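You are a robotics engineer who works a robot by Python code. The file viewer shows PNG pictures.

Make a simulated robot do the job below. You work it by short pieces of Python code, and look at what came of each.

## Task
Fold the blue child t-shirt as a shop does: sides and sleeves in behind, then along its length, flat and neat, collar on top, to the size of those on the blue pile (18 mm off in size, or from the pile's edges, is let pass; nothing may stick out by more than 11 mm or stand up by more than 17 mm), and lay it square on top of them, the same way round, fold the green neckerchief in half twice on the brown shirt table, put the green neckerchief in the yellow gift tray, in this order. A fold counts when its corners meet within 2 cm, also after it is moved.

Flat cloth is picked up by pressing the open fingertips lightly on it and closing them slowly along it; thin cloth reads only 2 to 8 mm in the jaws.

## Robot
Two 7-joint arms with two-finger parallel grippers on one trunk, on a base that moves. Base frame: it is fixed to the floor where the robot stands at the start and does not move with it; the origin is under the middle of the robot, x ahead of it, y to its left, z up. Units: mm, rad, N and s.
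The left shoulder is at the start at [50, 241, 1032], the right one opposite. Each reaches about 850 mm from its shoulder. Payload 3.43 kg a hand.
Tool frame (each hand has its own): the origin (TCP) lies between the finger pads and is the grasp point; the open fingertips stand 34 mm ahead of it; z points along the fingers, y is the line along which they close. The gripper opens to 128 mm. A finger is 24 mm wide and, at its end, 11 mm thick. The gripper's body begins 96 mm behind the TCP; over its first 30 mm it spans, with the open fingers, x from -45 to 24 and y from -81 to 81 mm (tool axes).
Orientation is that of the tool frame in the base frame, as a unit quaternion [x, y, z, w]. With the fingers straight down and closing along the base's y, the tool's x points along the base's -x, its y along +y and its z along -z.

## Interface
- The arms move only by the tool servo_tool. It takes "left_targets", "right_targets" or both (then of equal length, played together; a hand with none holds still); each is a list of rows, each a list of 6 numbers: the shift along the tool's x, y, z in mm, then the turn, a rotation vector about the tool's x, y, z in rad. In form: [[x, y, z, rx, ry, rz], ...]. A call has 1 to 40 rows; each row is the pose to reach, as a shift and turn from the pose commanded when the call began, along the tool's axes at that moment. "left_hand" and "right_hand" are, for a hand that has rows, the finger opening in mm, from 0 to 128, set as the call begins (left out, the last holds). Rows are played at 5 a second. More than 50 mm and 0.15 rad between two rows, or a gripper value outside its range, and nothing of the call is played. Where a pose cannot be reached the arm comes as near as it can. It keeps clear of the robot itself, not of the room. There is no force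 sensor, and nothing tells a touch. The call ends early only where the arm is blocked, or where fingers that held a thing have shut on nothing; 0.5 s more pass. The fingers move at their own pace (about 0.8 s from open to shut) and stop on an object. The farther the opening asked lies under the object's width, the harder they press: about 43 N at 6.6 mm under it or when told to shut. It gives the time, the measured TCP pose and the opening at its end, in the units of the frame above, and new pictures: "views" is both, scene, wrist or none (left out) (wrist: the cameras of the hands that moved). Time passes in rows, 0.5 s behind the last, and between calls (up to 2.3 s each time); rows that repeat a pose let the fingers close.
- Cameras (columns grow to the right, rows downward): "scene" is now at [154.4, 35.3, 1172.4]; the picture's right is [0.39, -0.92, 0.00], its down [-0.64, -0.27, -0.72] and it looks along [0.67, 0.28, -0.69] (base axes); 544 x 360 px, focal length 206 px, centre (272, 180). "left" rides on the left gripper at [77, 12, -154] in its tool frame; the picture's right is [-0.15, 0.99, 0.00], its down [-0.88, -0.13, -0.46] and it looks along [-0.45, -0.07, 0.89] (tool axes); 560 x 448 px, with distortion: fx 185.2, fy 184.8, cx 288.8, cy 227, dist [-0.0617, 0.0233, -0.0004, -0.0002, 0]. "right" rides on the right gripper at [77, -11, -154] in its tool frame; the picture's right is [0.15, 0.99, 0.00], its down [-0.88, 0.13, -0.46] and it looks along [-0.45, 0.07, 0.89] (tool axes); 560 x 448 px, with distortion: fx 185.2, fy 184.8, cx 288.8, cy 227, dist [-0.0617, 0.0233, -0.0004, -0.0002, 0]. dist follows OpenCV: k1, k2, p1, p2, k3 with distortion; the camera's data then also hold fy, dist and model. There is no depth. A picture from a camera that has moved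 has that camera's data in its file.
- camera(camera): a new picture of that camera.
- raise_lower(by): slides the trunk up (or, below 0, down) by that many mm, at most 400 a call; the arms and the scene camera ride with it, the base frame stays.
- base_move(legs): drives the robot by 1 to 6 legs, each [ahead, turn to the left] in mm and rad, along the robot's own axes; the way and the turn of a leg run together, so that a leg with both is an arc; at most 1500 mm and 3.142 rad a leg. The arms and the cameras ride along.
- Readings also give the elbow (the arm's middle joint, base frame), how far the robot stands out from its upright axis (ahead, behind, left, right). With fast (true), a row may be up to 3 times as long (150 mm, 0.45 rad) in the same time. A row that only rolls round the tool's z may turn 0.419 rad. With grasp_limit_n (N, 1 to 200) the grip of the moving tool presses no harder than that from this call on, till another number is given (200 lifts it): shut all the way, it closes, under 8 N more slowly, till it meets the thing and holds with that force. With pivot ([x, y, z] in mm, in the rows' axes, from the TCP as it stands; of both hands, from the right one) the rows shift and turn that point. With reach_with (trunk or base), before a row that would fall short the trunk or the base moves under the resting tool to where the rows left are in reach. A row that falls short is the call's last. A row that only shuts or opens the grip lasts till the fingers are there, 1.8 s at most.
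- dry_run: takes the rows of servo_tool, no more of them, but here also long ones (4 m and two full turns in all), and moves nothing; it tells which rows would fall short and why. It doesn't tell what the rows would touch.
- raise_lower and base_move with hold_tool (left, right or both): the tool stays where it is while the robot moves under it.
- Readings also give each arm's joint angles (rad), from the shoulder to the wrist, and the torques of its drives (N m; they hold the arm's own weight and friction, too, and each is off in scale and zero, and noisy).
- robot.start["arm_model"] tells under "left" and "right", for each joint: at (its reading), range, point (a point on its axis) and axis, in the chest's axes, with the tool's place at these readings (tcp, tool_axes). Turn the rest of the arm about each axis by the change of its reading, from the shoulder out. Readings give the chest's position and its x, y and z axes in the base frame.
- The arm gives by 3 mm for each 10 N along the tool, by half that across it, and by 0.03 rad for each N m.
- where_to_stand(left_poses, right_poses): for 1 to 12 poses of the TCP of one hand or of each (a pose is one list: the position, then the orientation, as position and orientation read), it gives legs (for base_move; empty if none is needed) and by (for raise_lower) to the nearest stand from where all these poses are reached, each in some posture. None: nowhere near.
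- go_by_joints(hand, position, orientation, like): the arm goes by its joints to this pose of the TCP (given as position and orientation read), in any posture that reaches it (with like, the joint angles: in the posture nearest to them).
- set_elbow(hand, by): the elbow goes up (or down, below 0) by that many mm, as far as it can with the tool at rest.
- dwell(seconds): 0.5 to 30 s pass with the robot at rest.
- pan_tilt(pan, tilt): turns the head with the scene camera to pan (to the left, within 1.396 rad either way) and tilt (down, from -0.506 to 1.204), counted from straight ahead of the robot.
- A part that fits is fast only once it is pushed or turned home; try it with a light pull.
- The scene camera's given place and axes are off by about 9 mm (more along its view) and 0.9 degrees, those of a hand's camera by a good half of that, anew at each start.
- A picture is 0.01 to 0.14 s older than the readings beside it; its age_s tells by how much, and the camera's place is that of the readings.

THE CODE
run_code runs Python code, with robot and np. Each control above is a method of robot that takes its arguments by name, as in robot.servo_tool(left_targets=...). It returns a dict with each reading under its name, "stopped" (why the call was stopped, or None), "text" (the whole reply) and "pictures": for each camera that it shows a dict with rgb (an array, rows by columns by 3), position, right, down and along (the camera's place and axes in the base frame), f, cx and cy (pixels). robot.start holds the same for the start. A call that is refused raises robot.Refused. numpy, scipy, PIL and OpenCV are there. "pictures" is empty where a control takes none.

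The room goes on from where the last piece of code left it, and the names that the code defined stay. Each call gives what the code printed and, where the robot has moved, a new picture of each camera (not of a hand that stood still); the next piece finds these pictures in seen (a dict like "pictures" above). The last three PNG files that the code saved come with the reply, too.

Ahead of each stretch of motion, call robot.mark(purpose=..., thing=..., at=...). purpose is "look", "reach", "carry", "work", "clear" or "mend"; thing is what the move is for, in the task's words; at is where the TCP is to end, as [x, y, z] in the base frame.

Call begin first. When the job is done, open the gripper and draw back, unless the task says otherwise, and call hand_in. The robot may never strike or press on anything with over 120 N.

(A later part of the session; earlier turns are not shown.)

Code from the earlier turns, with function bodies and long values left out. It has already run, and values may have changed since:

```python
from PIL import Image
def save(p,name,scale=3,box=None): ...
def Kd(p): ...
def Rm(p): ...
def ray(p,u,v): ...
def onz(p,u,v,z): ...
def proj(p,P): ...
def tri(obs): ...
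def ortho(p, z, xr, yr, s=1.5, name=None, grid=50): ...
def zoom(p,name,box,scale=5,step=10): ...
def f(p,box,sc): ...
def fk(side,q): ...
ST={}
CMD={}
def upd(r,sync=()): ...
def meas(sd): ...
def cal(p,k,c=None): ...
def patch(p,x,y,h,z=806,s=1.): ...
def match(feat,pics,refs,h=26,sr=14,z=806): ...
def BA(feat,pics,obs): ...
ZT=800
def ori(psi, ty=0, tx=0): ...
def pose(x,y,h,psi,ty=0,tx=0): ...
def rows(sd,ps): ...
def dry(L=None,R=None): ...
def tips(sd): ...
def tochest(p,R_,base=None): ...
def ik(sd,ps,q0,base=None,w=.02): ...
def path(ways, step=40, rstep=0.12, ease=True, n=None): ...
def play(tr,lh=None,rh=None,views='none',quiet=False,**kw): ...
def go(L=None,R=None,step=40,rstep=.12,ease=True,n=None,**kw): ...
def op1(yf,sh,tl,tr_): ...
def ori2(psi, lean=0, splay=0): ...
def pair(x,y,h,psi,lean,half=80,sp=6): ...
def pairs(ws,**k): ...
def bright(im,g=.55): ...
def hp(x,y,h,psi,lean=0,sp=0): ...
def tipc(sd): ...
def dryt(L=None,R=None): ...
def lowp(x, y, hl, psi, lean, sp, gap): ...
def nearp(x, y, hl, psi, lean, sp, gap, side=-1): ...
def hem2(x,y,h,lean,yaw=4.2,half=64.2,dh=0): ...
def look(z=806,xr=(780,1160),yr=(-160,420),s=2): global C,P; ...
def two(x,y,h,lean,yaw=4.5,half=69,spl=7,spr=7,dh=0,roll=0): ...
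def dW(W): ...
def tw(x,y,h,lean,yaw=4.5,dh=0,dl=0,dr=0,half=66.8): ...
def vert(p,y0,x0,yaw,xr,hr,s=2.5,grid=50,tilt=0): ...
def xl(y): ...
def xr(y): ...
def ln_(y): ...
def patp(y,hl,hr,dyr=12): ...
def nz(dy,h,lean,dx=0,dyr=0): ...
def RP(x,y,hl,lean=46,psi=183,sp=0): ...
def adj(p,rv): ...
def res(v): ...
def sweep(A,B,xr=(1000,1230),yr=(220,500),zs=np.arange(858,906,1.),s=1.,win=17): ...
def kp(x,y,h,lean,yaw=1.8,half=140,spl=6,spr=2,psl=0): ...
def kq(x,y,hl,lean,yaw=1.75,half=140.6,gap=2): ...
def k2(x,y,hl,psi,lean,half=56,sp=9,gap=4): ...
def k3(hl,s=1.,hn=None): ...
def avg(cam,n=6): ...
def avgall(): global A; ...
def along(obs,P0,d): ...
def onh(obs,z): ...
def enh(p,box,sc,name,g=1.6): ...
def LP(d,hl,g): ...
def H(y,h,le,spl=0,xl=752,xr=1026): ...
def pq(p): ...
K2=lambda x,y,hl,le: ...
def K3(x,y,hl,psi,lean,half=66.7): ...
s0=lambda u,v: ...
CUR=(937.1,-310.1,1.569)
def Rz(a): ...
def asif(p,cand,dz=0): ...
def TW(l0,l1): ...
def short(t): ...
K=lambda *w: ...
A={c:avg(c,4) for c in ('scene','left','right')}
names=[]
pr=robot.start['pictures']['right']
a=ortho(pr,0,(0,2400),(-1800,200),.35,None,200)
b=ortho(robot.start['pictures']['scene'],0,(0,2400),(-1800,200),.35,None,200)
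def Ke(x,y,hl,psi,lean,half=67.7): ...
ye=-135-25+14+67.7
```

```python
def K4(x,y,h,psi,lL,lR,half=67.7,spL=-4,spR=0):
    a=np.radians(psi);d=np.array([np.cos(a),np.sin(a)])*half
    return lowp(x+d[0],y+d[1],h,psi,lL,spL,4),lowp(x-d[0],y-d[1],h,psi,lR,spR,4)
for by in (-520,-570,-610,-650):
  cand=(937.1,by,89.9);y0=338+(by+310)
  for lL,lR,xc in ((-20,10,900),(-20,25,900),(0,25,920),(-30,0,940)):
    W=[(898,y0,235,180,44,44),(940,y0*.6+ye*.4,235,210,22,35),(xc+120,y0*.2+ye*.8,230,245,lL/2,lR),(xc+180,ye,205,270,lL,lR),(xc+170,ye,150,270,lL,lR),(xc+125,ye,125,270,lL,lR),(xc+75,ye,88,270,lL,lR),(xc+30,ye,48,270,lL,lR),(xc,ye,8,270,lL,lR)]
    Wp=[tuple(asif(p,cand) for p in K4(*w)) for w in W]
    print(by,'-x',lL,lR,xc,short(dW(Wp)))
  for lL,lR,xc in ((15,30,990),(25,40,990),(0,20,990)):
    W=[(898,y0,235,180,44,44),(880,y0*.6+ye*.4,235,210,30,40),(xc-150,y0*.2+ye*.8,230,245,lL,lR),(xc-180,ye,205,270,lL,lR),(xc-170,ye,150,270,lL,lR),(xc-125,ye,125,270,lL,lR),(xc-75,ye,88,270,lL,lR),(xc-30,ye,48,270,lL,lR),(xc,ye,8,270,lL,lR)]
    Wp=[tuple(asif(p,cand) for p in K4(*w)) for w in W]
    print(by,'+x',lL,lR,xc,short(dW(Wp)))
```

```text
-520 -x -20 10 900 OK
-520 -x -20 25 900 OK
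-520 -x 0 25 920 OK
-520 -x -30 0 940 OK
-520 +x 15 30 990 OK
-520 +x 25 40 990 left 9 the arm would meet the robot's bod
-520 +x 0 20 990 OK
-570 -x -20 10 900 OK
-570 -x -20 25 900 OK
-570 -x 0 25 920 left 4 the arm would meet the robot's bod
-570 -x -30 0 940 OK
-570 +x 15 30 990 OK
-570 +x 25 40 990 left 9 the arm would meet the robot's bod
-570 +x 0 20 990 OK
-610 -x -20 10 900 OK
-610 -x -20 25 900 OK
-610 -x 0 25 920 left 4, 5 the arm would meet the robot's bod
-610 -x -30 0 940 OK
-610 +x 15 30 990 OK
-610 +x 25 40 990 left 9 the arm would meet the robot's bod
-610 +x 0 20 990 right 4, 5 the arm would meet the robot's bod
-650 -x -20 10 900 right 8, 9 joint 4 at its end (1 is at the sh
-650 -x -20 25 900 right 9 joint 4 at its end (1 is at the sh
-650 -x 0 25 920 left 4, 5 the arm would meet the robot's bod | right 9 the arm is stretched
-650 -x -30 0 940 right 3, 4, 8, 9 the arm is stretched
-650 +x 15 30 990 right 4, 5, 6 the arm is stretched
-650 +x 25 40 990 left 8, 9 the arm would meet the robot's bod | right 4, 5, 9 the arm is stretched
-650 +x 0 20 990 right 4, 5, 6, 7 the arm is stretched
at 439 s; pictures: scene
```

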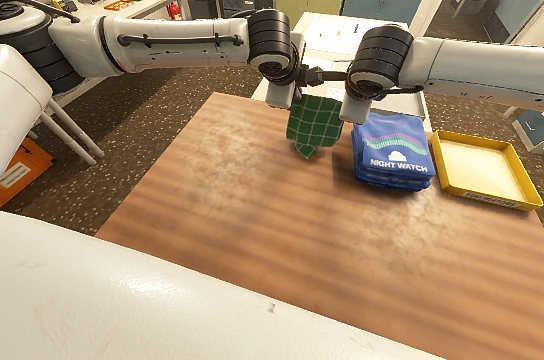

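```python
def seqs(by,lL,lR,xc,lc=60):
    y0=338+(by+310)
    W=[(898,y0,235,180,44,44),(940,y0*.6+ye*.4,235,210,22,35),(xc+120,y0*.2+ye*.8,230,245,lL/2,lR+8),(xc+180,ye,205,270,lL,lR),(xc+170,ye,150,270,lL,lR),(xc+125,ye,125,270,lL,lR),(xc+75,ye,88,270,lL,lR),(xc+30,ye,48,270,lL,lR),(xc,ye,8,270,lL,lR)]
    S1=[K4(*w) for w in W];Le=S1[-1][0];xm=xc+145
    S2=[(Le,hp(xc+20,-15,60,265,lR+5,0)),(Le,hp(xm-20,-130,80,215,35,0)),(Le,hp(xm,-185,25,180,lc,0)),(Le,hp(xm,-141,2,180,lc,0))]
    S3=[(hp(xc,-135,100,305,-24,28),hp(xm,-130,100,180,50,0)),(hp(xc,-60,220,360,-5,52),hp(xm,-60,220,180,40,0))]
    S4=[(hp(xc,30,150,335,-20,40),hp(xm,30,150,180,46,0)),(hp(xc,-50,100,305,-32,26),hp(xm,-50,100,180,50,0)),(hp(xc,-141,8,272,-42,0),hp(xm,-141,6,180,lc,0))]
    S5=[(hp(xc,-185,40,230,10,0),hp(xm,-185,25,180,lc,0)),(hp(xc,-185,25,180,lc,0),hp(xm,-185,25,180,lc,0)),(hp(xc,-141,2,180,lc,0),hp(xm,-141,2,180,lc,0))]
    return S1,S2,S3,S4,S5
for by in (-560,-590,-620):
  cand=(937.1,by,89.9)
  for lL,lR,xc in ((-25,12,900),(-35,10,900),(-30,15,880)):
    S=seqs(by,lL,lR,xc)
    al=[tuple(asif(p,cand) for p in w) for s_ in S[:4] for w in s_]
    print(by,lL,lR,xc,short(dW(al[:13])),'||',short(dW([al[k] for k in (0,2,3,8,10,12,13,14,15,16,17)])))
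```

```text
-560 -25 12 900 right 12, 13 joint 4, 5 at its end (1 is at the || right 6, 11 joint 5 at its end (1 is at the sh
-560 -35 10 900 right 12, 13 joint 4, 5 at its end (1 is at the || right 6, 11 joint 5 at its end (1 is at the sh
-560 -30 15 880 right 12 the arm would meet the robot's bod || OK
-590 -25 12 900 right 12, 13 joint 3, 5 at its end (1 is at the || right 6, 11 joint 5 at its end (1 is at the sh
-590 -35 10 900 right 12, 13 joint 3, 5 at its end (1 is at the || right 6, 11 joint 5 at its end (1 is at the sh
-590 -30 15 880 OK || OK
-620 -25 12 900 right 13 joint 3, 5 at its end (1 is at the || left 9 the arm is stretched | right 6, 11 joint 5 at its end (1 is at the sh
-620 -35 10 900 right 13 joint 3, 5 at its end (1 is at the || left 9 the arm is stretched | right 6, 11 joint 5 at its end (1 is at the sh
-620 -30 15 880 OK || left 9 joint 4 at its end (1 is at the sh
at 439 s; pictures: scene
```

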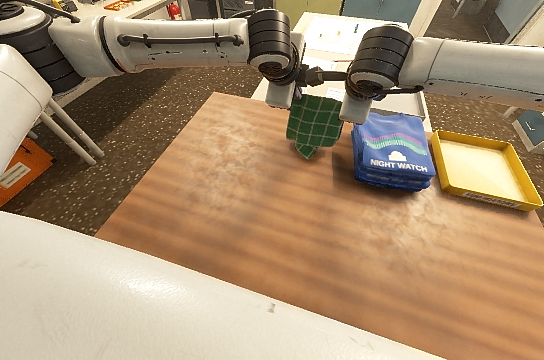

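```python
for dz in (0,-80,-140):
 for by in (-590,-630):
  cand=(937.1,by,89.9)
  for lc in (65,80):
    S=seqs(by,-30,15,880,lc)
    al=[tuple(asif(p,cand,dz) for p in w) for s_ in S[:4] for w in s_]
    print(dz,by,lc,short(dW(al[:13])),'||',short(dW([al[k] for k in (0,2,3,8,10,12,13,14,15,16,17)])))
```

```text
0 -590 65 right 12, 13 the arm would meet the robot's bod || right 6, 11 joint 5 at its end (1 is at the sh
0 -590 80 right 12, 13 joint 5 at its end (1 is at the sh || right 6, 7, 11 joint 5 at its end (1 is at the sh
0 -630 65 right 9, 13 the arm is stretched || left 9 the arm is stretched | right 4, 6, 11 the arm would meet the robot's bod
0 -630 80 right 9, 12, 13 the arm is stretched || left 9 the arm is stretched | right 4, 6, 7, 11 the arm would meet the robot's bod
-80 -590 65 right 12 joint 4 at its end (1 is at the sh || OK
-80 -590 80 right 12, 13 joint 4 at its end (1 is at the sh || right 6, 11 joint 3, 5 at its end (1 is at the
-80 -630 65 right 9 the arm is stretched || left 9, 10 the arm is stretched
-80 -630 80 right 9, 12, 13 the arm is stretched || left 9, 10 the arm is stretched | right 6, 11 joint 5 at its end (1 is at the sh
-140 -590 65 right 12, 13 joint 4 at its end (1 is at the sh || left 8, 9 joint 7 at its end (1 is at the sh
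-140 -590 80 right 12, 13 joint 4 at its end (1 is at the sh || left 8, 9 joint 7 at its end (1 is at the sh | right 6, 7 joint 4 at its end (1 is at the sh
-140 -630 65 right 4, 9 the arm is stretched || left 8, 9, 10 joint 7 at its end (1 is at the sh | right 3, 4 the arm is stretched
-140 -630 80 right 4, 9, 12 the arm is stretched || left 8, 9, 10 joint 7 at its end (1 is at the sh | right 3, 4 the arm is stretched
at 439 s; pictures: scene
```

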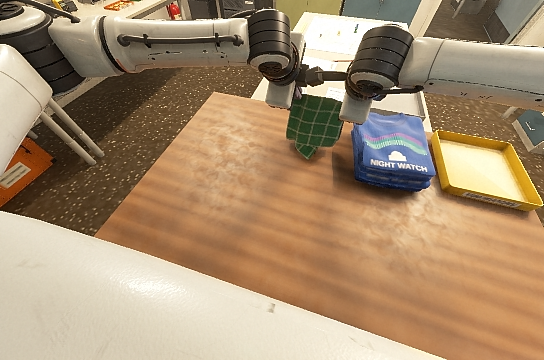

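```python
for by in (-540,-570,-600):
  cand=(937.1,by,89.9);y0=338+(by+310)
  for lL,lR,xc in ((30,40,930),(35,45,910),(25,40,955),(40,45,890)):
    W=[(898,y0,235,180,44,44),(860,y0*.6+ye*.4,235,210,38,42),(xc-150,y0*.2+ye*.8,230,245,lL,lR),(xc-180,ye,205,270,lL,lR),(xc-170,ye,150,270,lL,lR),(xc-125,ye,125,270,lL,lR),(xc-75,ye,88,270,lL,lR),(xc-30,ye,48,270,lL,lR),(xc,ye,8,270,lL,lR)]
    Wp=[tuple(asif(p,cand) for p in K4(*w)) for w in W]
    print(by,'+x',lL,lR,xc,short(dW(Wp)))
for by in (-660,-700,-740,-780):
  for dz in (0,-100):
    cand=(937.1,by,89.9)
    out=[]
    for lc in (70,85):
        Wp=[(asif(hp(x1,y,h,180,l,0),cand,dz),asif(hp(x1+135,y,h,180,l,0),cand,dz)) for x1,y,h,l in ((810,-190,60,55),(810,-185,0,lc),(810,-141,2,lc),(830,-60,220,46),(830,20,150,46))]
        out.append(short(dW(Wp)))
    print(by,dz,out)
```

```text
-540 +x 30 40 930 OK
-540 +x 35 45 910 OK
-540 +x 25 40 955 OK
-540 +x 40 45 890 OK
-570 +x 30 40 930 OK
-570 +x 35 45 910 OK
-570 +x 25 40 955 OK
-570 +x 40 45 890 OK
-600 +x 30 40 930 OK
-600 +x 35 45 910 OK
-600 +x 25 40 955 OK
-600 +x 40 45 890 OK
-660 0 ['OK', 'left 3 the arm would meet the other arm | right 2, 3 joint 3, 5 at its end (1 is at the']
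-660 -100 ['OK', 'OK']
-700 0 ['OK', 'left 3, 4 the arm would meet the other arm | right 2, 3 joint 3, 5 at its end (1 is at the']
-700 -100 ['OK', 'OK']
-740 0 ['OK', 'left 3, 4 the arm would meet the other arm | right 2, 3, 4 joint 3, 5 at its end (1 is at the']
-740 -100 ['OK', 'OK']
-780 0 ['OK', 'left 3, 4 the arm would meet the other arm | right 2, 3, 4 joint 3, 5 at its end (1 is at the']
-780 -100 ['OK', 'OK']
at 439 s; pictures: scene
```

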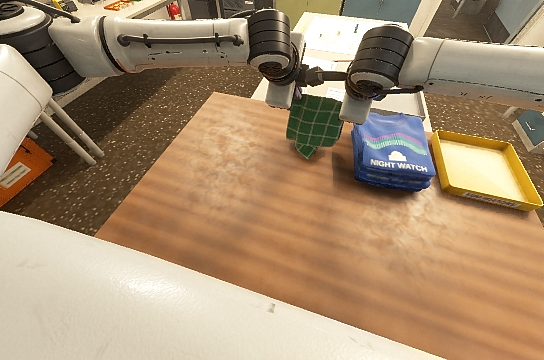

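```python
def layW(by,lL,lR,xc):
    y0=338+(by+310)
    return [(898,y0,235,180,44,44),(860,y0*.6+ye*.4,235,210,42,44),(xc-150,y0*.2+ye*.8,230,245,lL,lR),(xc-180,ye,205,270,lL,lR),(xc-170,ye,150,270,lL,lR),(xc-125,ye,125,270,lL,lR),(xc-75,ye,88,270,lL,lR),(xc-30,ye,48,270,lL,lR),(xc,ye,8,270,lL,lR)]
for by in (-620,-650,-680):
  for dz in (-60,-100,-140):
    cand=(937.1,by,89.9)
    for lL,lR,xc in ((35,42,930),(40,45,905)):
        Wp=[tuple(asif(p,cand,dz) for p in K4(*w)) for w in layW(by,lL,lR,xc)]
        x1=xc-140
        W2=[(asif(hp(x1,y,h,180,l,0),cand,dz),asif(hp(x1+135,y,h,180,l,0),cand,dz)) for y,h,l in ((-190,60,55),(-180,0,78),(-141,2,78),(-60,220,46),(20,150,46))]
        print(by,dz,lL,xc,short(dW(Wp)),'||',short(dW(W2)))
```

```text
-620 -60 35 930 left 9 the arm would meet the robot's bod | right 4, 5 the arm is stretched || left 1, 2 joint 4 at its end (1 is at the sh | right 2 the arm would meet the robot's bod
-620 -60 40 905 left 9 the arm would meet the robot's bod | right 4, 5 the arm is stretched || left 1, 2 joint 4 at its end (1 is at the sh | right 2 the arm would meet the robot's bod
-620 -100 35 930 left 9 the arm would meet the robot's bod | right 4, 5 the arm is stretched || left 1, 2 joint 4 at its end (1 is at the sh | right 2 the arm would meet the robot's bod
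-620 -100 40 905 left 5, 9 the arm would meet the other arm | right 4, 5 the arm is stretched || left 1, 2, 3 joint 4 at its end (1 is at the sh | right 2 the arm would meet the robot's bod
-620 -140 35 930 left 5, 9 the arm would meet the other arm | right 4, 5 the arm would meet the robot's bod || left 1, 2, 3, 4 joint 4 at its end (1 is at the sh | right 2 the arm would meet the robot's bod
-620 -140 40 905 left 5, 9 the arm would meet the other arm | right 4, 5, 6 the arm would meet the robot's bod || left 1, 2, 3, 4 joint 4 at its end (1 is at the sh | right 2 the arm would meet the robot's bod
-650 -60 35 930 left 5, 6, 9 the arm would meet the other arm | right 4, 5, 6 the arm is stretched || OK
-650 -60 40 905 left 5, 6, 7, 9 the arm would meet the other arm | right 4, 5, 6, 7 the arm is stretched || left 1 joint 4 at its end (1 is at the sh
-650 -100 35 930 left 5, 6, 9 the arm would meet the other arm | right 4, 5, 6, 7 the arm is stretched || left 1, 2 joint 4 at its end (1 is at the sh
-650 -100 40 905 left 4, 5, 6, 7, 9 the arm would meet the other arm | right 4, 5, 6, 7 the arm is stretched || left 1, 2 joint 4 at its end (1 is at the sh
-650 -140 35 930 left 4, 5, 6, 7, 9 the arm would meet the other arm | right 4, 5, 6, 7 the arm is stretched || left 1, 2 joint 4 at its end (1 is at the sh
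-650 -140 40 905 left 4, 5, 6, 7, 9 the arm would meet the other arm | right 4, 5, 6, 7 the arm is stretched || left 1, 2, 3 joint 4 at its end (1 is at the sh | right 1 the arm would meet the other arm
-680 -60 35 930 left 4, 5, 6, 7, 8, 9 the arm would meet the other arm | right 4, 5, 6, 7, 8, 9 the arm is stretched || OK
-680 -60 40 905 left 4, 5, 6, 7, 8, 9 the arm would meet the other arm | right 4, 5, 6, 7, 8, 9 the arm is stretched || OK
-680 -100 35 930 left 4, 5, 6, 7, 8, 9 the arm would meet the other arm | right 4, 5, 6, 7, 8, 9 the arm is stretched || OK
-680 -100 40 905 left 4, 5, 6, 7, 8, 9 the arm would meet the other arm | right 4, 5, 6, 7, 8, 9 the arm is stretched || OK
-680 -140 35 930 left 4, 5, 6, 7, 8, 9 the arm would meet the other arm | right 3, 4, 5, 6, 7, 8, 9 the arm is stretched || OK
-680 -140 40 905 left 4, 5, 6, 7, 8, 9 the arm would meet the other arm | right 3, 4, 5, 6, 7, 8, 9 the arm is stretched || left 2 joint 4 at its end (1 is at the sh
at 439 s; pictures: scene
```

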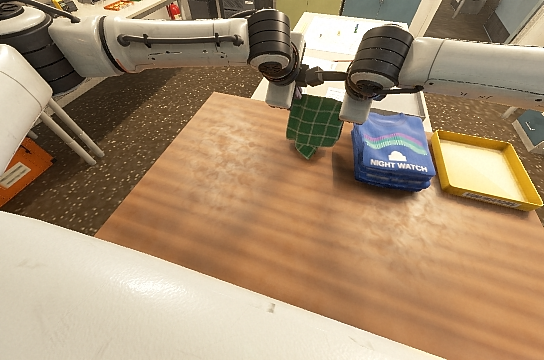

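```python
xc=925
W=[(890,318,222,182,44,45),(850,262,240,210,40,43),(785,205,240,245,34,41),(xc-185,ye+260,235,270,32,40)]
Wp=[K4(*w) for w in W]
t=short(dW(Wp));print(t)
if t=='OK':
    robot.mark(purpose='mend',thing='green neckerchief',at=[float(v) for v in Wp[-1][0][0]])
    r=go([a for a,b in Wp],[b for a,b in Wp],step=32,rstep=.11)
    if not r['bad']:
        robot.mark(purpose='mend',thing='green neckerchief',at=[float(v) for v in Wp[-1][0][0]-np.array([0,260,0])])
        r=robot.base_move(legs=[[-260,0]]);upd(r,('left','right'));print(r['text'])
        print(tips('left'),tips('right'))
```

```text
OK
left t 442.6 tips [740.8 114.7 243.4] err [0.7 0.8 0.8] rot 0.003 gap 2.7 q [2.253, 0.321, -2.025, 1.772, 1.929, -1.789, 1.203] tq [15.71, -0.62, 3.18, -2.86]
right t 442.6 tips [739.8 248.8 242.3] err [-0.4 -0.8 -1. ] rot 0.008 gap 2.0 q [1.642, -0.11, -1.33, 0.775, -1.248, 1.243, -2.285] tq [14.36, 0.97, 6.01, 0.96]
t: 444.9
left_position: [757.4, -147.2, 1072.2]
left_orientation: [-0.673, 0.685, 0.218, -0.171]
left_finger_gap: 2.7
left_joint angles: [2.255, 0.321, -2.025, 1.773, 1.929, -1.789, 1.203]
left_joint torques: [16.57, -0.31, 3.31, -2.36, -0.07, -0.34, 0.1]
left_elbow: [615.0, -281.0, 1344.0]
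right_position: [760.0, -10.1, 1068.9]
right_orientation: [0.666, -0.664, -0.242, 0.24]
right_finger_gap: 2.0
right_joint angles: [1.644, -0.115, -1.326, 0.759, -1.244, 1.25, -2.299]
right_joint torques: [14.45, 1.1, 5.92, 0.78, 0.19, -0.53, 0.05]
right_elbow: [1123.0, -214.0, 1189.0]
trunk travel left (down, up): [-333.0, 68.0]
robot x, y, heading: [937.5, -570.7, 1.567]
stands out: [610.0, 280.0, 380.0, 300.0]
chest position: [936.6, -569.1, 1161.6]
chest axes: [[0.0007, 1.0, 0.0003], [-1.0, 0.0007, 0.0], [0.0, -0.0003, 1.0]]
head pan, tilt: [0.298, 0.948]
[ 739.4389 -144.8687  243.4257] [738.2172 -10.0424 242.7943]
at 445 s; pictures: scene, right, left
```

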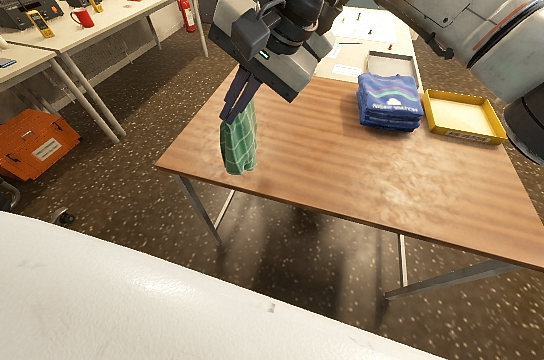

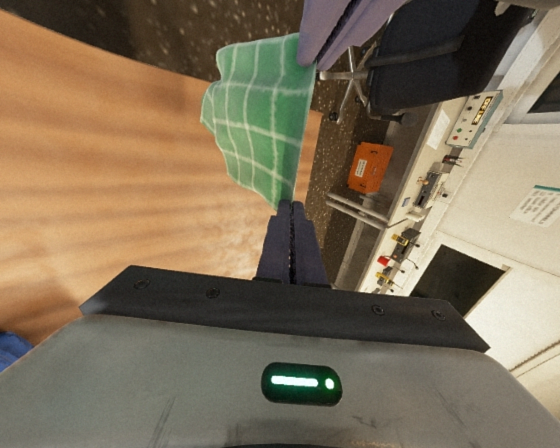

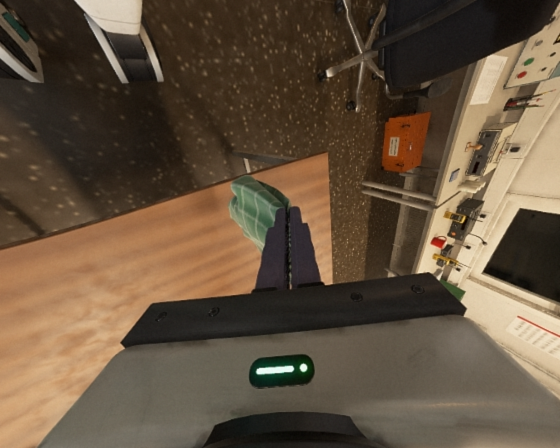

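```python
CUR=tuple(ST['robot x, y, heading'])
avgall()
bs=(195,85,295,195);bl=(210,160,320,260);br=(185,20,335,220)
enh(A['scene'],bs,9,'a.png',1.2);enh(A['left'],bl,9,'b.png',1.0);enh(A['right'],br,5,'c.png',1.3)
for (c,u,v) in (('scene',160,166),('scene',300,203),('scene',500,256),('left',326,153),('left',100,215),('right',50,29),('right',190,74)):
    print(c,onz(A[c],u,v,ZT).round(1))
```

```text
scene [ 478.  -143.7  800. ]
scene [ 910.4 -141.3  800. ]
scene [1384.9 -139.1  800. ]
left [ 458.5 -141.4  800. ]
left [ 962.1 -149.9  800. ]
right [ 894.8 -141.   800. ]
right [ 766.1 -144.   800. ]
at 446 s; pictures: a.png, b.png, c.png
```

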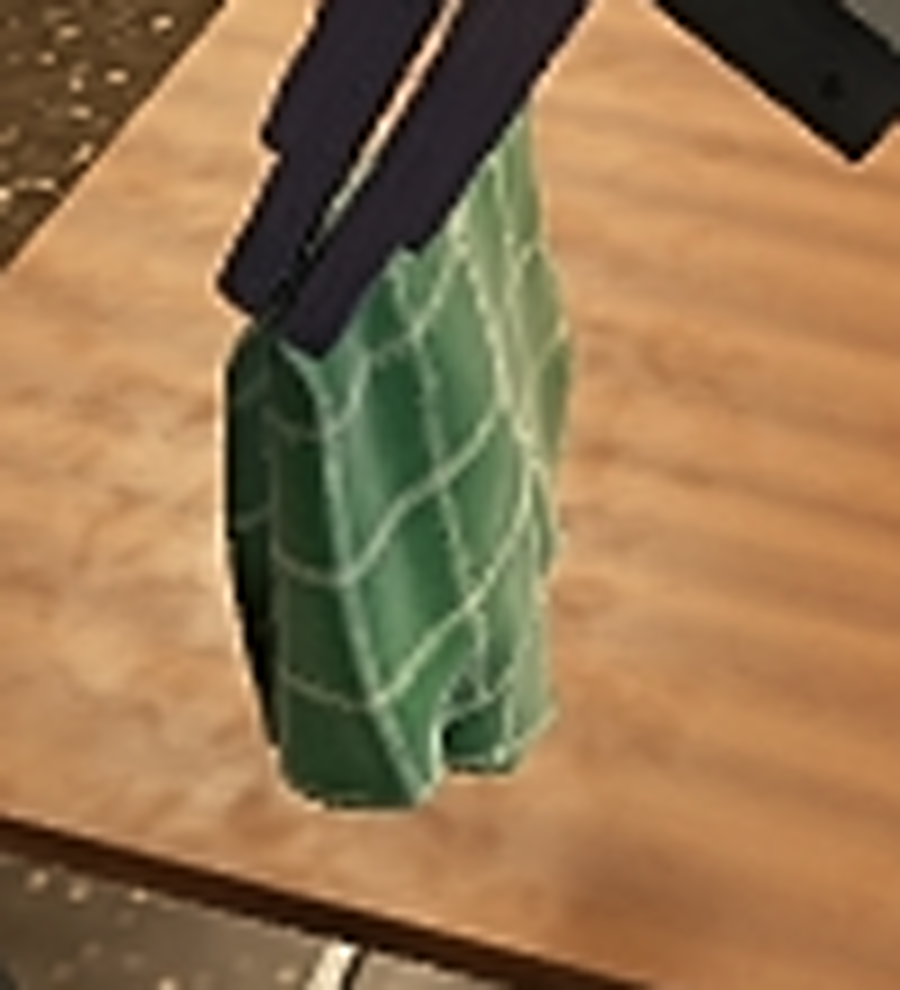

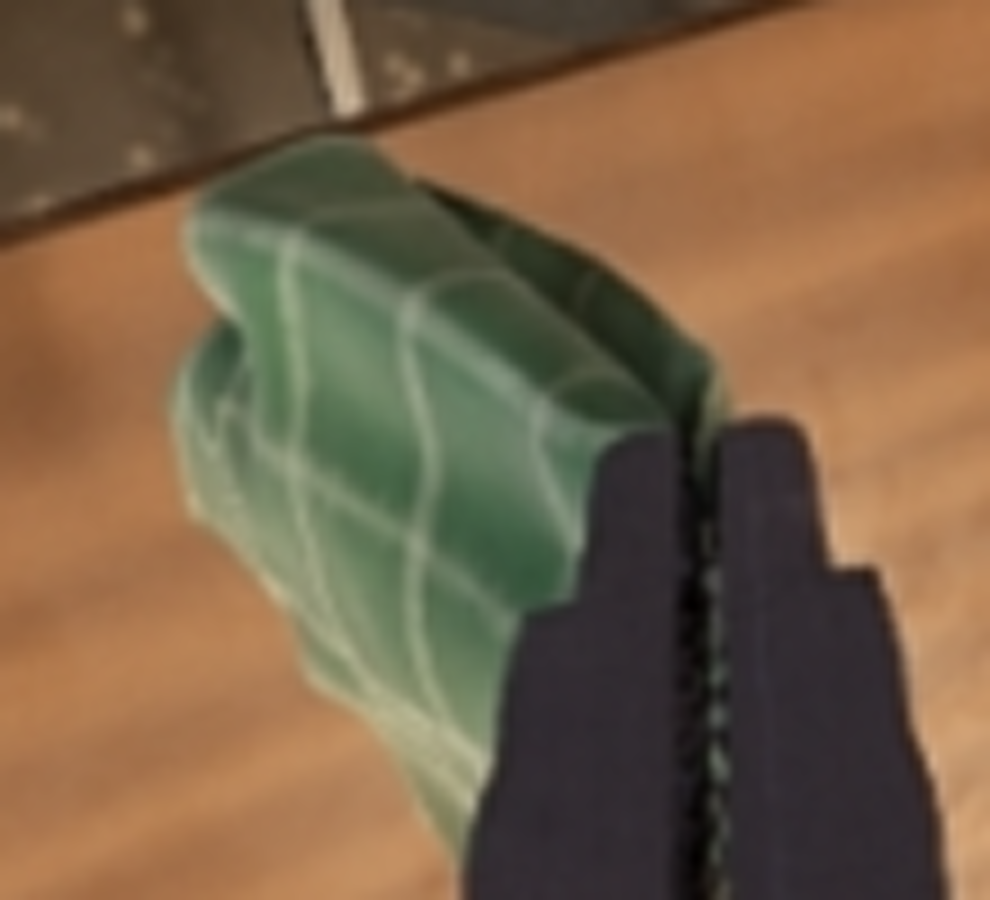

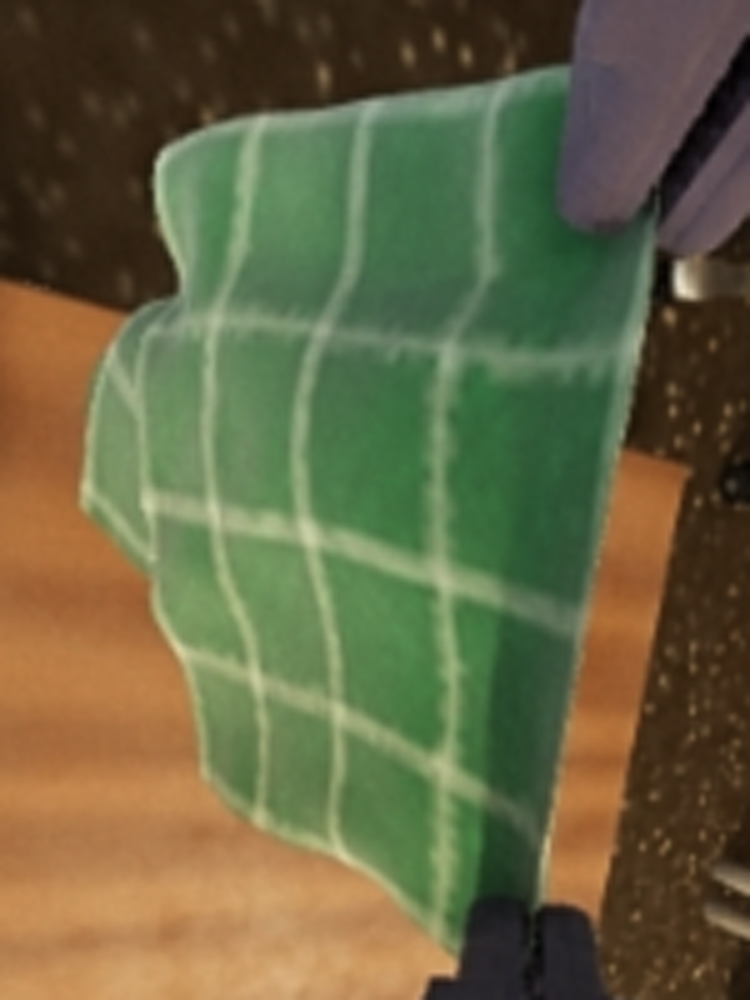

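```python
fs=f(A['scene'],bs,9);fl=f(A['left'],bl,9);fr=f(A['right'],br,5)
for nm,o in (('stripe1 bottom',[fs(415,800),fl(195,212),fr(165,158)]),('stripe1x3',[fs(378,705),fl(292,243),fr(258,120)]),('stripe1x2',[fs(348,582),fl(412,297),fr(370,103)]),('F1 tip near',[fs(285,780),fl(368,142)]),('F1 near x2',[fs(272,565),fl(510,275)]),('F1 far x2',[fs(262,515),fl(600,275)]),('B corner',[fs(550,715),fl(195,515),fr(88,503)])):
    X,e=tri(o);print(nm,(X-[0,0,ZT]).round(1),e)
ims=[ortho(A[c],ZT,(650,1000),(-190,-90),3,None,10) for c in ('scene','left','right')]
Image.fromarray(np.hstack(ims)).save('a.png')
```

```text
stripe1 bottom [ 756.7 -159.6   92.8] [array([-0.3,  0. ]), array([-1.1,  0.3]), array([1. , 0.6])]
stripe1x3 [ 751.9 -161.   132.7] [array([-0.4, -0.3]), array([-1.5, -0.2]), array([0.9, 1.1])]
stripe1x2 [ 748.  -158.5  172.2] [array([-0.8, -0.3]), array([-1.9,  0.3]), array([0.8, 0.9])]
F1 tip near [ 718.9 -161.7   89.8] [array([-0.5, -0.1]), array([-0.6,  0.4])]
F1 near x2 [ 727.  -154.2  166.6] [array([-0.2, -0. ]), array([-0.3,  0.2])]
F1 far x2 [ 724.9 -156.1  185.7] [array([-2.1, -0.7]), array([-3. ,  1.3])]
B corner [764.9 -82.7  44.9] [array([-0.1, -0.3]), array([-0.5, -0.4]), array([0.1, 0.4])]
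at 446 s; pictures: a.png
```

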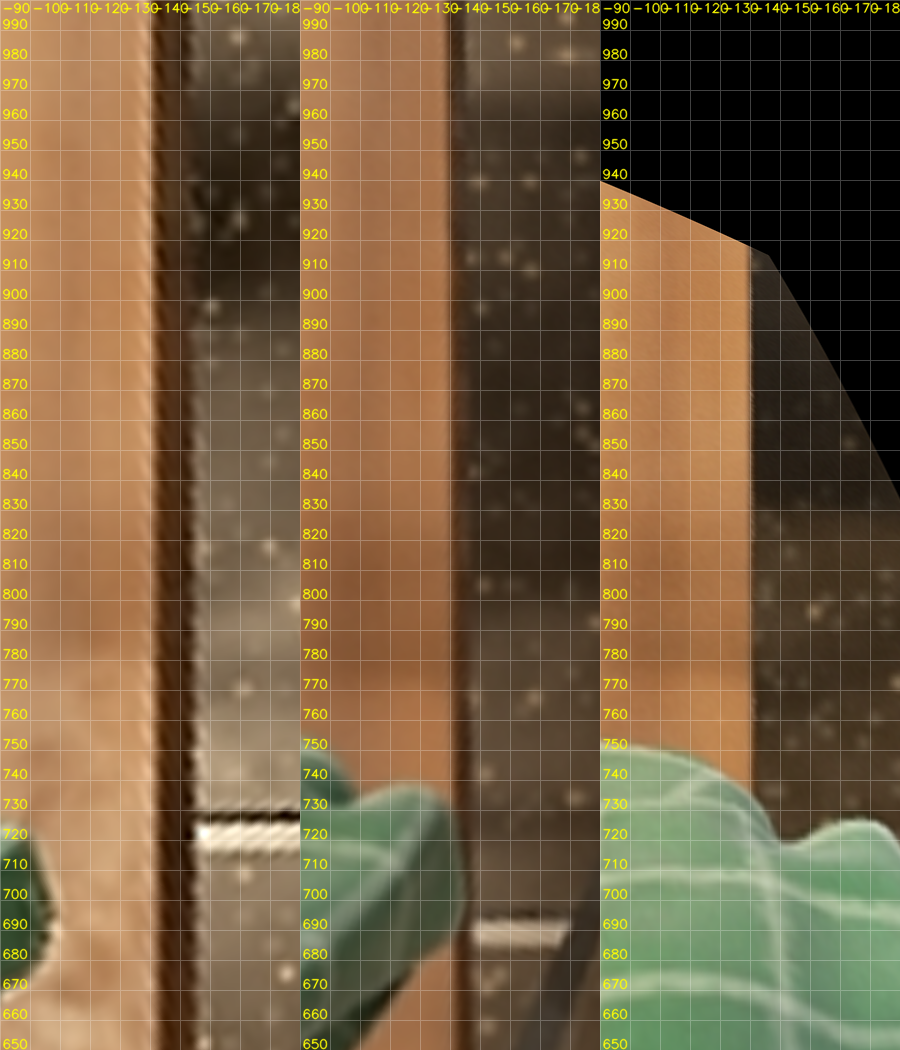

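```python
ye=-81.5
W=[(742,ye,205,270,32,40),(765,ye,160,270,32,40),(795,ye,137,270,32,40),(840,ye,120,270,32,42),(885,ye,86,270,32,42),(922,ye,46,270,31,42),(950,ye,9,270,30,42)]
Wp=[K4(*w) for w in W]
t=short(dW(Wp));print(t)
if t=='OK':
    robot.mark(purpose='mend',thing='green neckerchief',at=[float(v) for v in Wp[-1][0][0]])
    r=go([a for a,b in Wp],[b for a,b in Wp],step=18,rstep=.1)
    avgall()
    Image.fromarray(np.hstack([ortho(A[c],ZT+4,(720,1000),(-220,60),2.2,None,20) for c in ('scene','left','right')])).save('a.png')
```

```text
left 7 the arm would meet the robot's bod
at 446 s; pictures: scene
```

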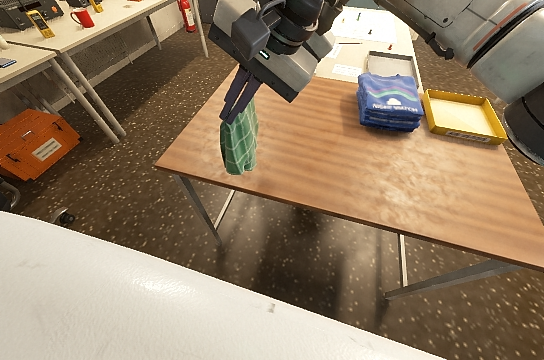

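```python
ok=None
for xe,le in ((940,28),(932,28),(935,24),(925,28),(915,28)):
    W=[(740,ye,205,270,32,40),(760,ye,160,270,32,40),(788,ye,137,270,32,40),(xe-108,ye,120,270,32,42),(xe-64,ye,86,270,31,42),(xe-27,ye,46,270,30,42),(xe,ye,9,270,le,42)]
    Wp=[K4(*w) for w in W]
    t=short(dW(Wp));print(xe,le,t)
    if t=='OK': ok=(xe,le);break
if ok:
    robot.mark(purpose='mend',thing='green neckerchief',at=[float(v) for v in Wp[-1][0][0]])
    r=go([a for a,b in Wp],[b for a,b in Wp],step=18,rstep=.1)
    avgall()
    Image.fromarray(np.hstack([ortho(A[c],ZT+4,(720,1000),(-220,60),2.2,None,20) for c in ('scene','left','right')])).save('a.png')
```

```text
940 28 OK
left t 450.3 tips [ 940.4 -149.1   16. ] err [0.5 0.1 0.1] rot 0.003 gap 2.7 q [1.635, -0.276, -2.033, 1.222, 1.674, -1.625, 1.438] tq [16.84, -0.95, 3.28, -1.16]
right t 450.3 tips [940.3 -14.5  17.5] err [ 0.2 -0.5 -0.2] rot 0.006 gap 2.0 q [1.175, 0.459, -1.353, 1.18, -1.276, 1.047, -2.648] tq [13.33, 0.93, 7.74, 2.16]
at 451 s; pictures: scene, right, left, a.png
```

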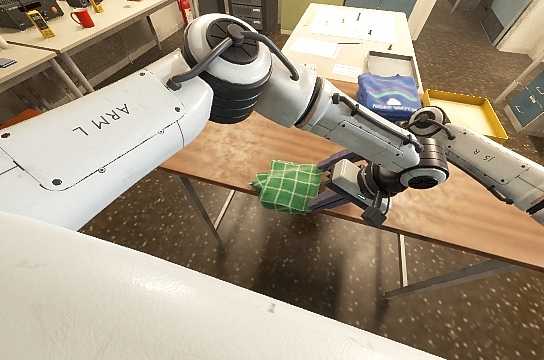

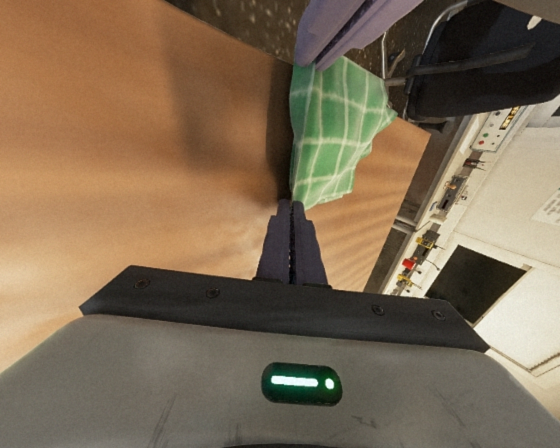

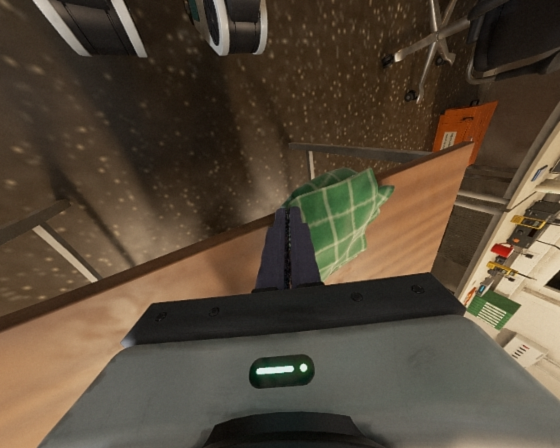

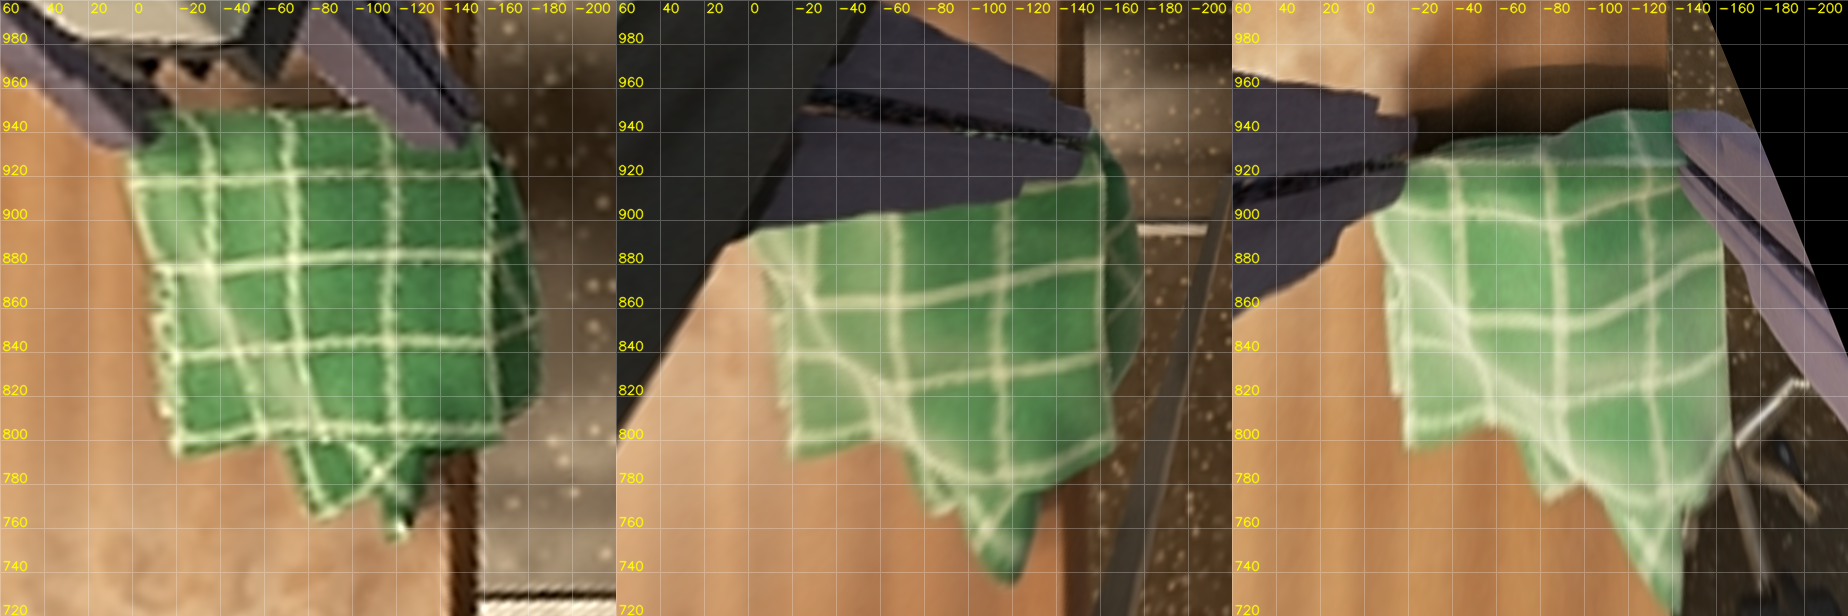

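```python
bs=(240,150,330,225);bl=(275,158,405,250);br=(285,45,405,165)
enh(A['scene'],bs,12,'a.png',1.0);enh(A['left'],bl,9,'b.png',0.9);enh(A['right'],br,8,'c.png',1.4)
```

```text
at 451 s; pictures: a.png, b.png, c.png
```

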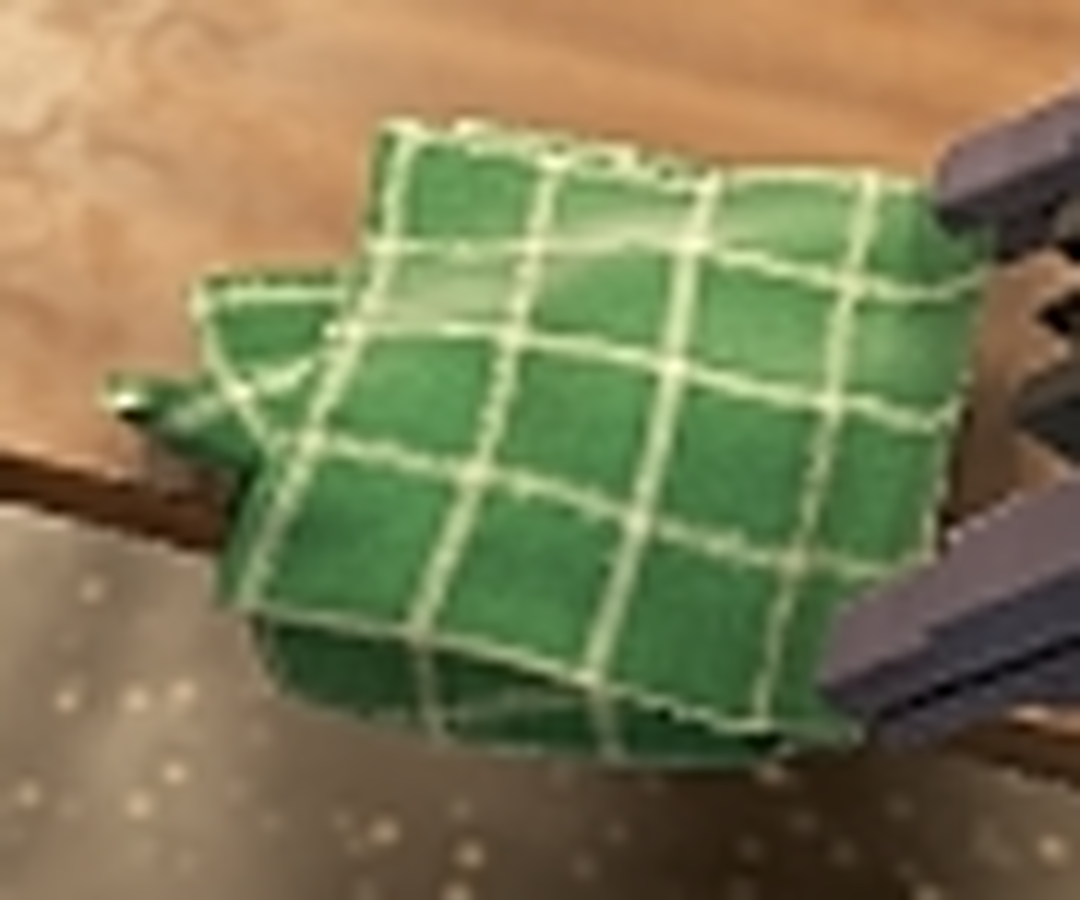

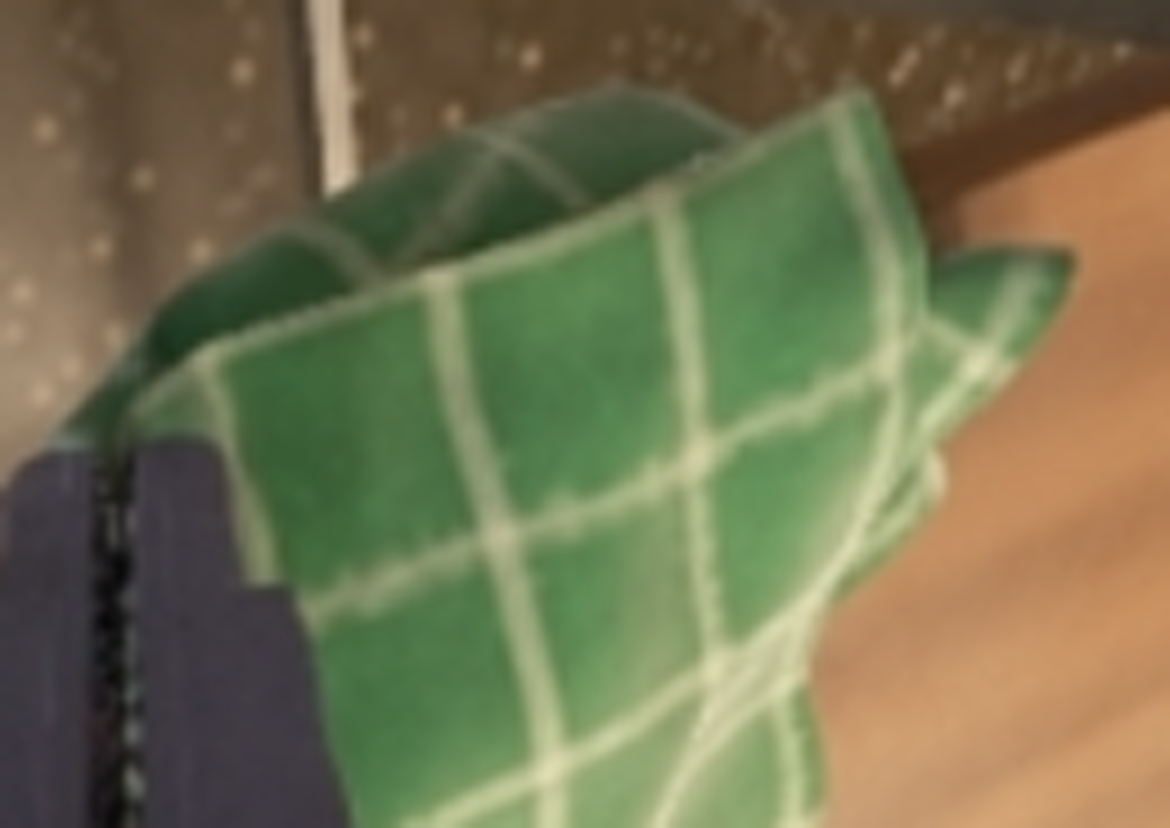

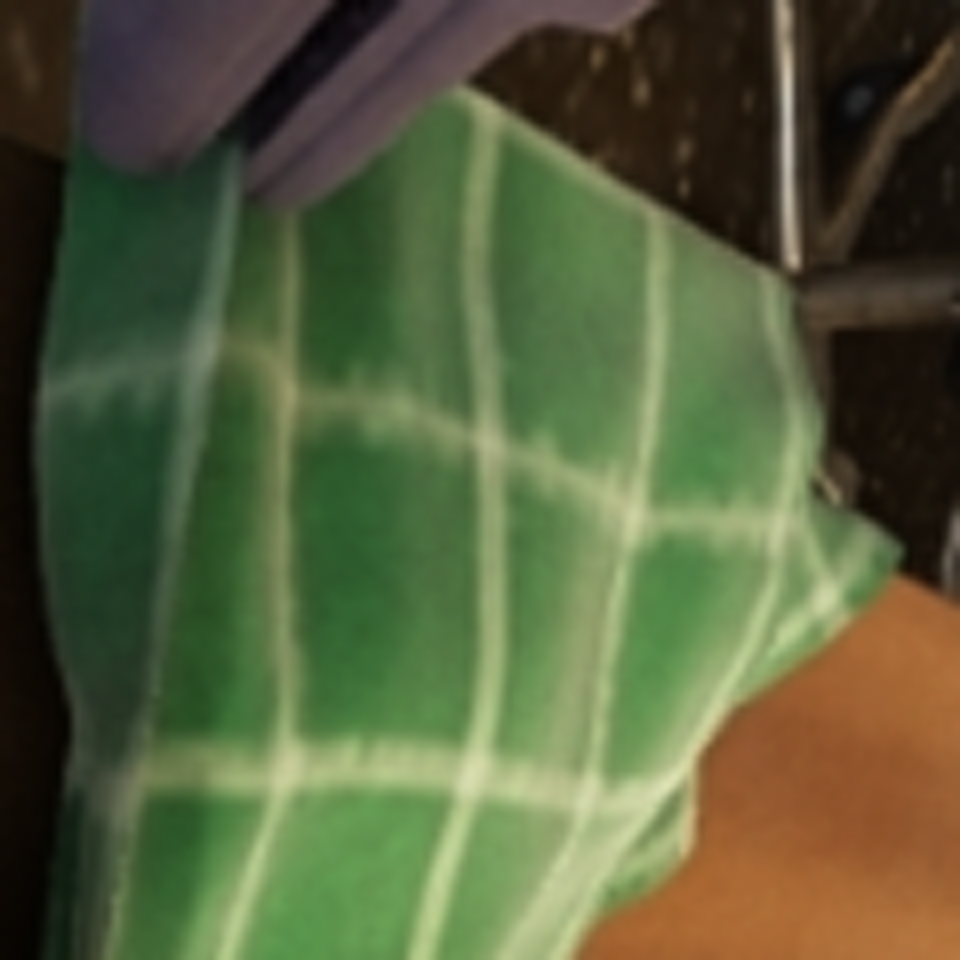

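```python
fs=f(A['scene'],bs,12);fl=f(A['left'],bl,9);fr=f(A['right'],br,8)
for nm,o in (('top tip',[fs(222,597),fl(865,92),fr(790,280)]),('top x3',[fs(418,635),fl(668,195),fr(658,212)]),('top x2',[fs(595,682),fl(440,278),fr(487,110)]),('top x1',[fs(762,725),fl(203,355)]),('bot x3',[fs(438,738),fl(480,130)]),('bot x2',[fs(612,762),fl(290,228)]),('bot end',[fs(278,690),fl(625,88)]),('top s1 x4',[fs(310,440),fl(888,362),fr(783,520)]),('top s2 x4',[fs(352,328),fl(815,605),fr(668,790)]),('Bcorner',[fs(108,398),fl(1072,255),fr(902,548)])):
    X,e=tri(o);print(nm,(X-[0,0,ZT]).round(1),e)
```

```text
top tip [ 799.8 -167.2    5.8] [array([-0.1, -0. ]), array([-0.8,  0.2]), array([ 0.7, -0. ])]
top x3 [ 844.2 -163.4    7.5] [array([-0.2, -0.3]), array([-1.7, -0.2]), array([ 1.3, -0.2])]
top x2 [ 884.4 -162.2    5.6] [array([-0.2, -0.3]), array([-1.7, -0.2]), array([1.4, 0.1])]
top x1 [ 922.3 -164.1    9.6] [array([ 0. , -0.1]), array([-0.1, -0.1])]
bot x3 [ 852.7 -171.3  -21.4] [array([ 0. , -0.5]), array([-0.4, -0.8])]
bot x2 [ 892.3 -168.1  -15.8] [array([ 0. , -0.5]), array([-0.5, -0.9])]
bot end [ 812.  -166.   -32.4] [array([ 0. , -0.2]), array([-0.1, -0.3])]
top s1 x4 [ 809.9 -131.5   22.1] [array([0.2, 0.1]), array([-0.7, -0.9]), array([0.9, 1.2])]
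top s2 x4 [810.2 -89.7  14.7] [array([ 1.4, -0.7]), array([ 1.2, -4. ]), array([-0.7,  2. ])]
Bcorner [ 763.  -135.3   21.7] [array([0.3, 0.5]), array([ 0.4, -0.7]), array([0.1, 1.5])]
at 451 s; pictures: none, as the robot has not moved
```

```python
def back(sd,d): return (CMD[sd][0]-d*CMD[sd][1][:,2],CMD[sd][1])
L0=(CMD['left'][0]+[0,0,5],CMD['left'][1]);R0=(CMD['right'][0]+[0,0,6],CMD['right'][1])
Ls=[L0,hp(955,-149,65,268,26,-4),hp(890,-125,135,225,50,0),hp(812,-78,118,180,85,0)]
Rs=[R0,hp(975,-14,62,268,42,0),hp(975,-35,135,225,60,0),hp(945,-78,118,180,85,0)]
t=short(dryt(Ls,Rs));print(t)
```

```text
OK
at 451 s; pictures: scene
```

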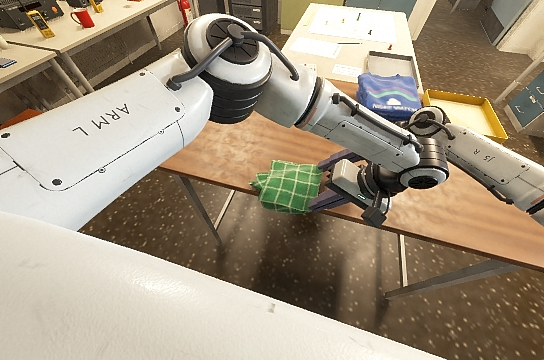

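```python
robot.mark(purpose='mend',thing='green neckerchief',at=[float(v) for v in Ls[-1][0]])
tr=path({'left':Ls[:2],'right':Rs[:2]},step=18)
r=play({'left':[L0]*4+tr['left'][1:],'right':[R0]*4+tr['right'][1:]},lh=20,rh=20,grasp_limit_n=30)
avgall()
Image.fromarray(np.hstack([ortho(A[c],ZT+4,(720,1000),(-220,60),2.2,None,20) for c in ('scene','left','right')])).save('a.png')
```

```text
left t 454.1 tips [ 954.7 -148.6   65.1] err [-0.2  0.4  0. ] rot 0.006 gap 19.9 q [1.723, -0.255, -1.936, 1.264, 1.705, -1.679, 1.415] tq [17.03, 0.58, 3.52, -1.58]
right t 454.1 tips [974.8 -14.8  61.9] err [-0.2 -0.9 -0.1] rot 0.005 gap 20.3 q [1.225, 0.583, -1.323, 1.312, -1.267, 1.086, -2.567] tq [12.7, 1.12, 8.31, 1.81]
at 454 s; pictures: scene, right, left, a.png
```

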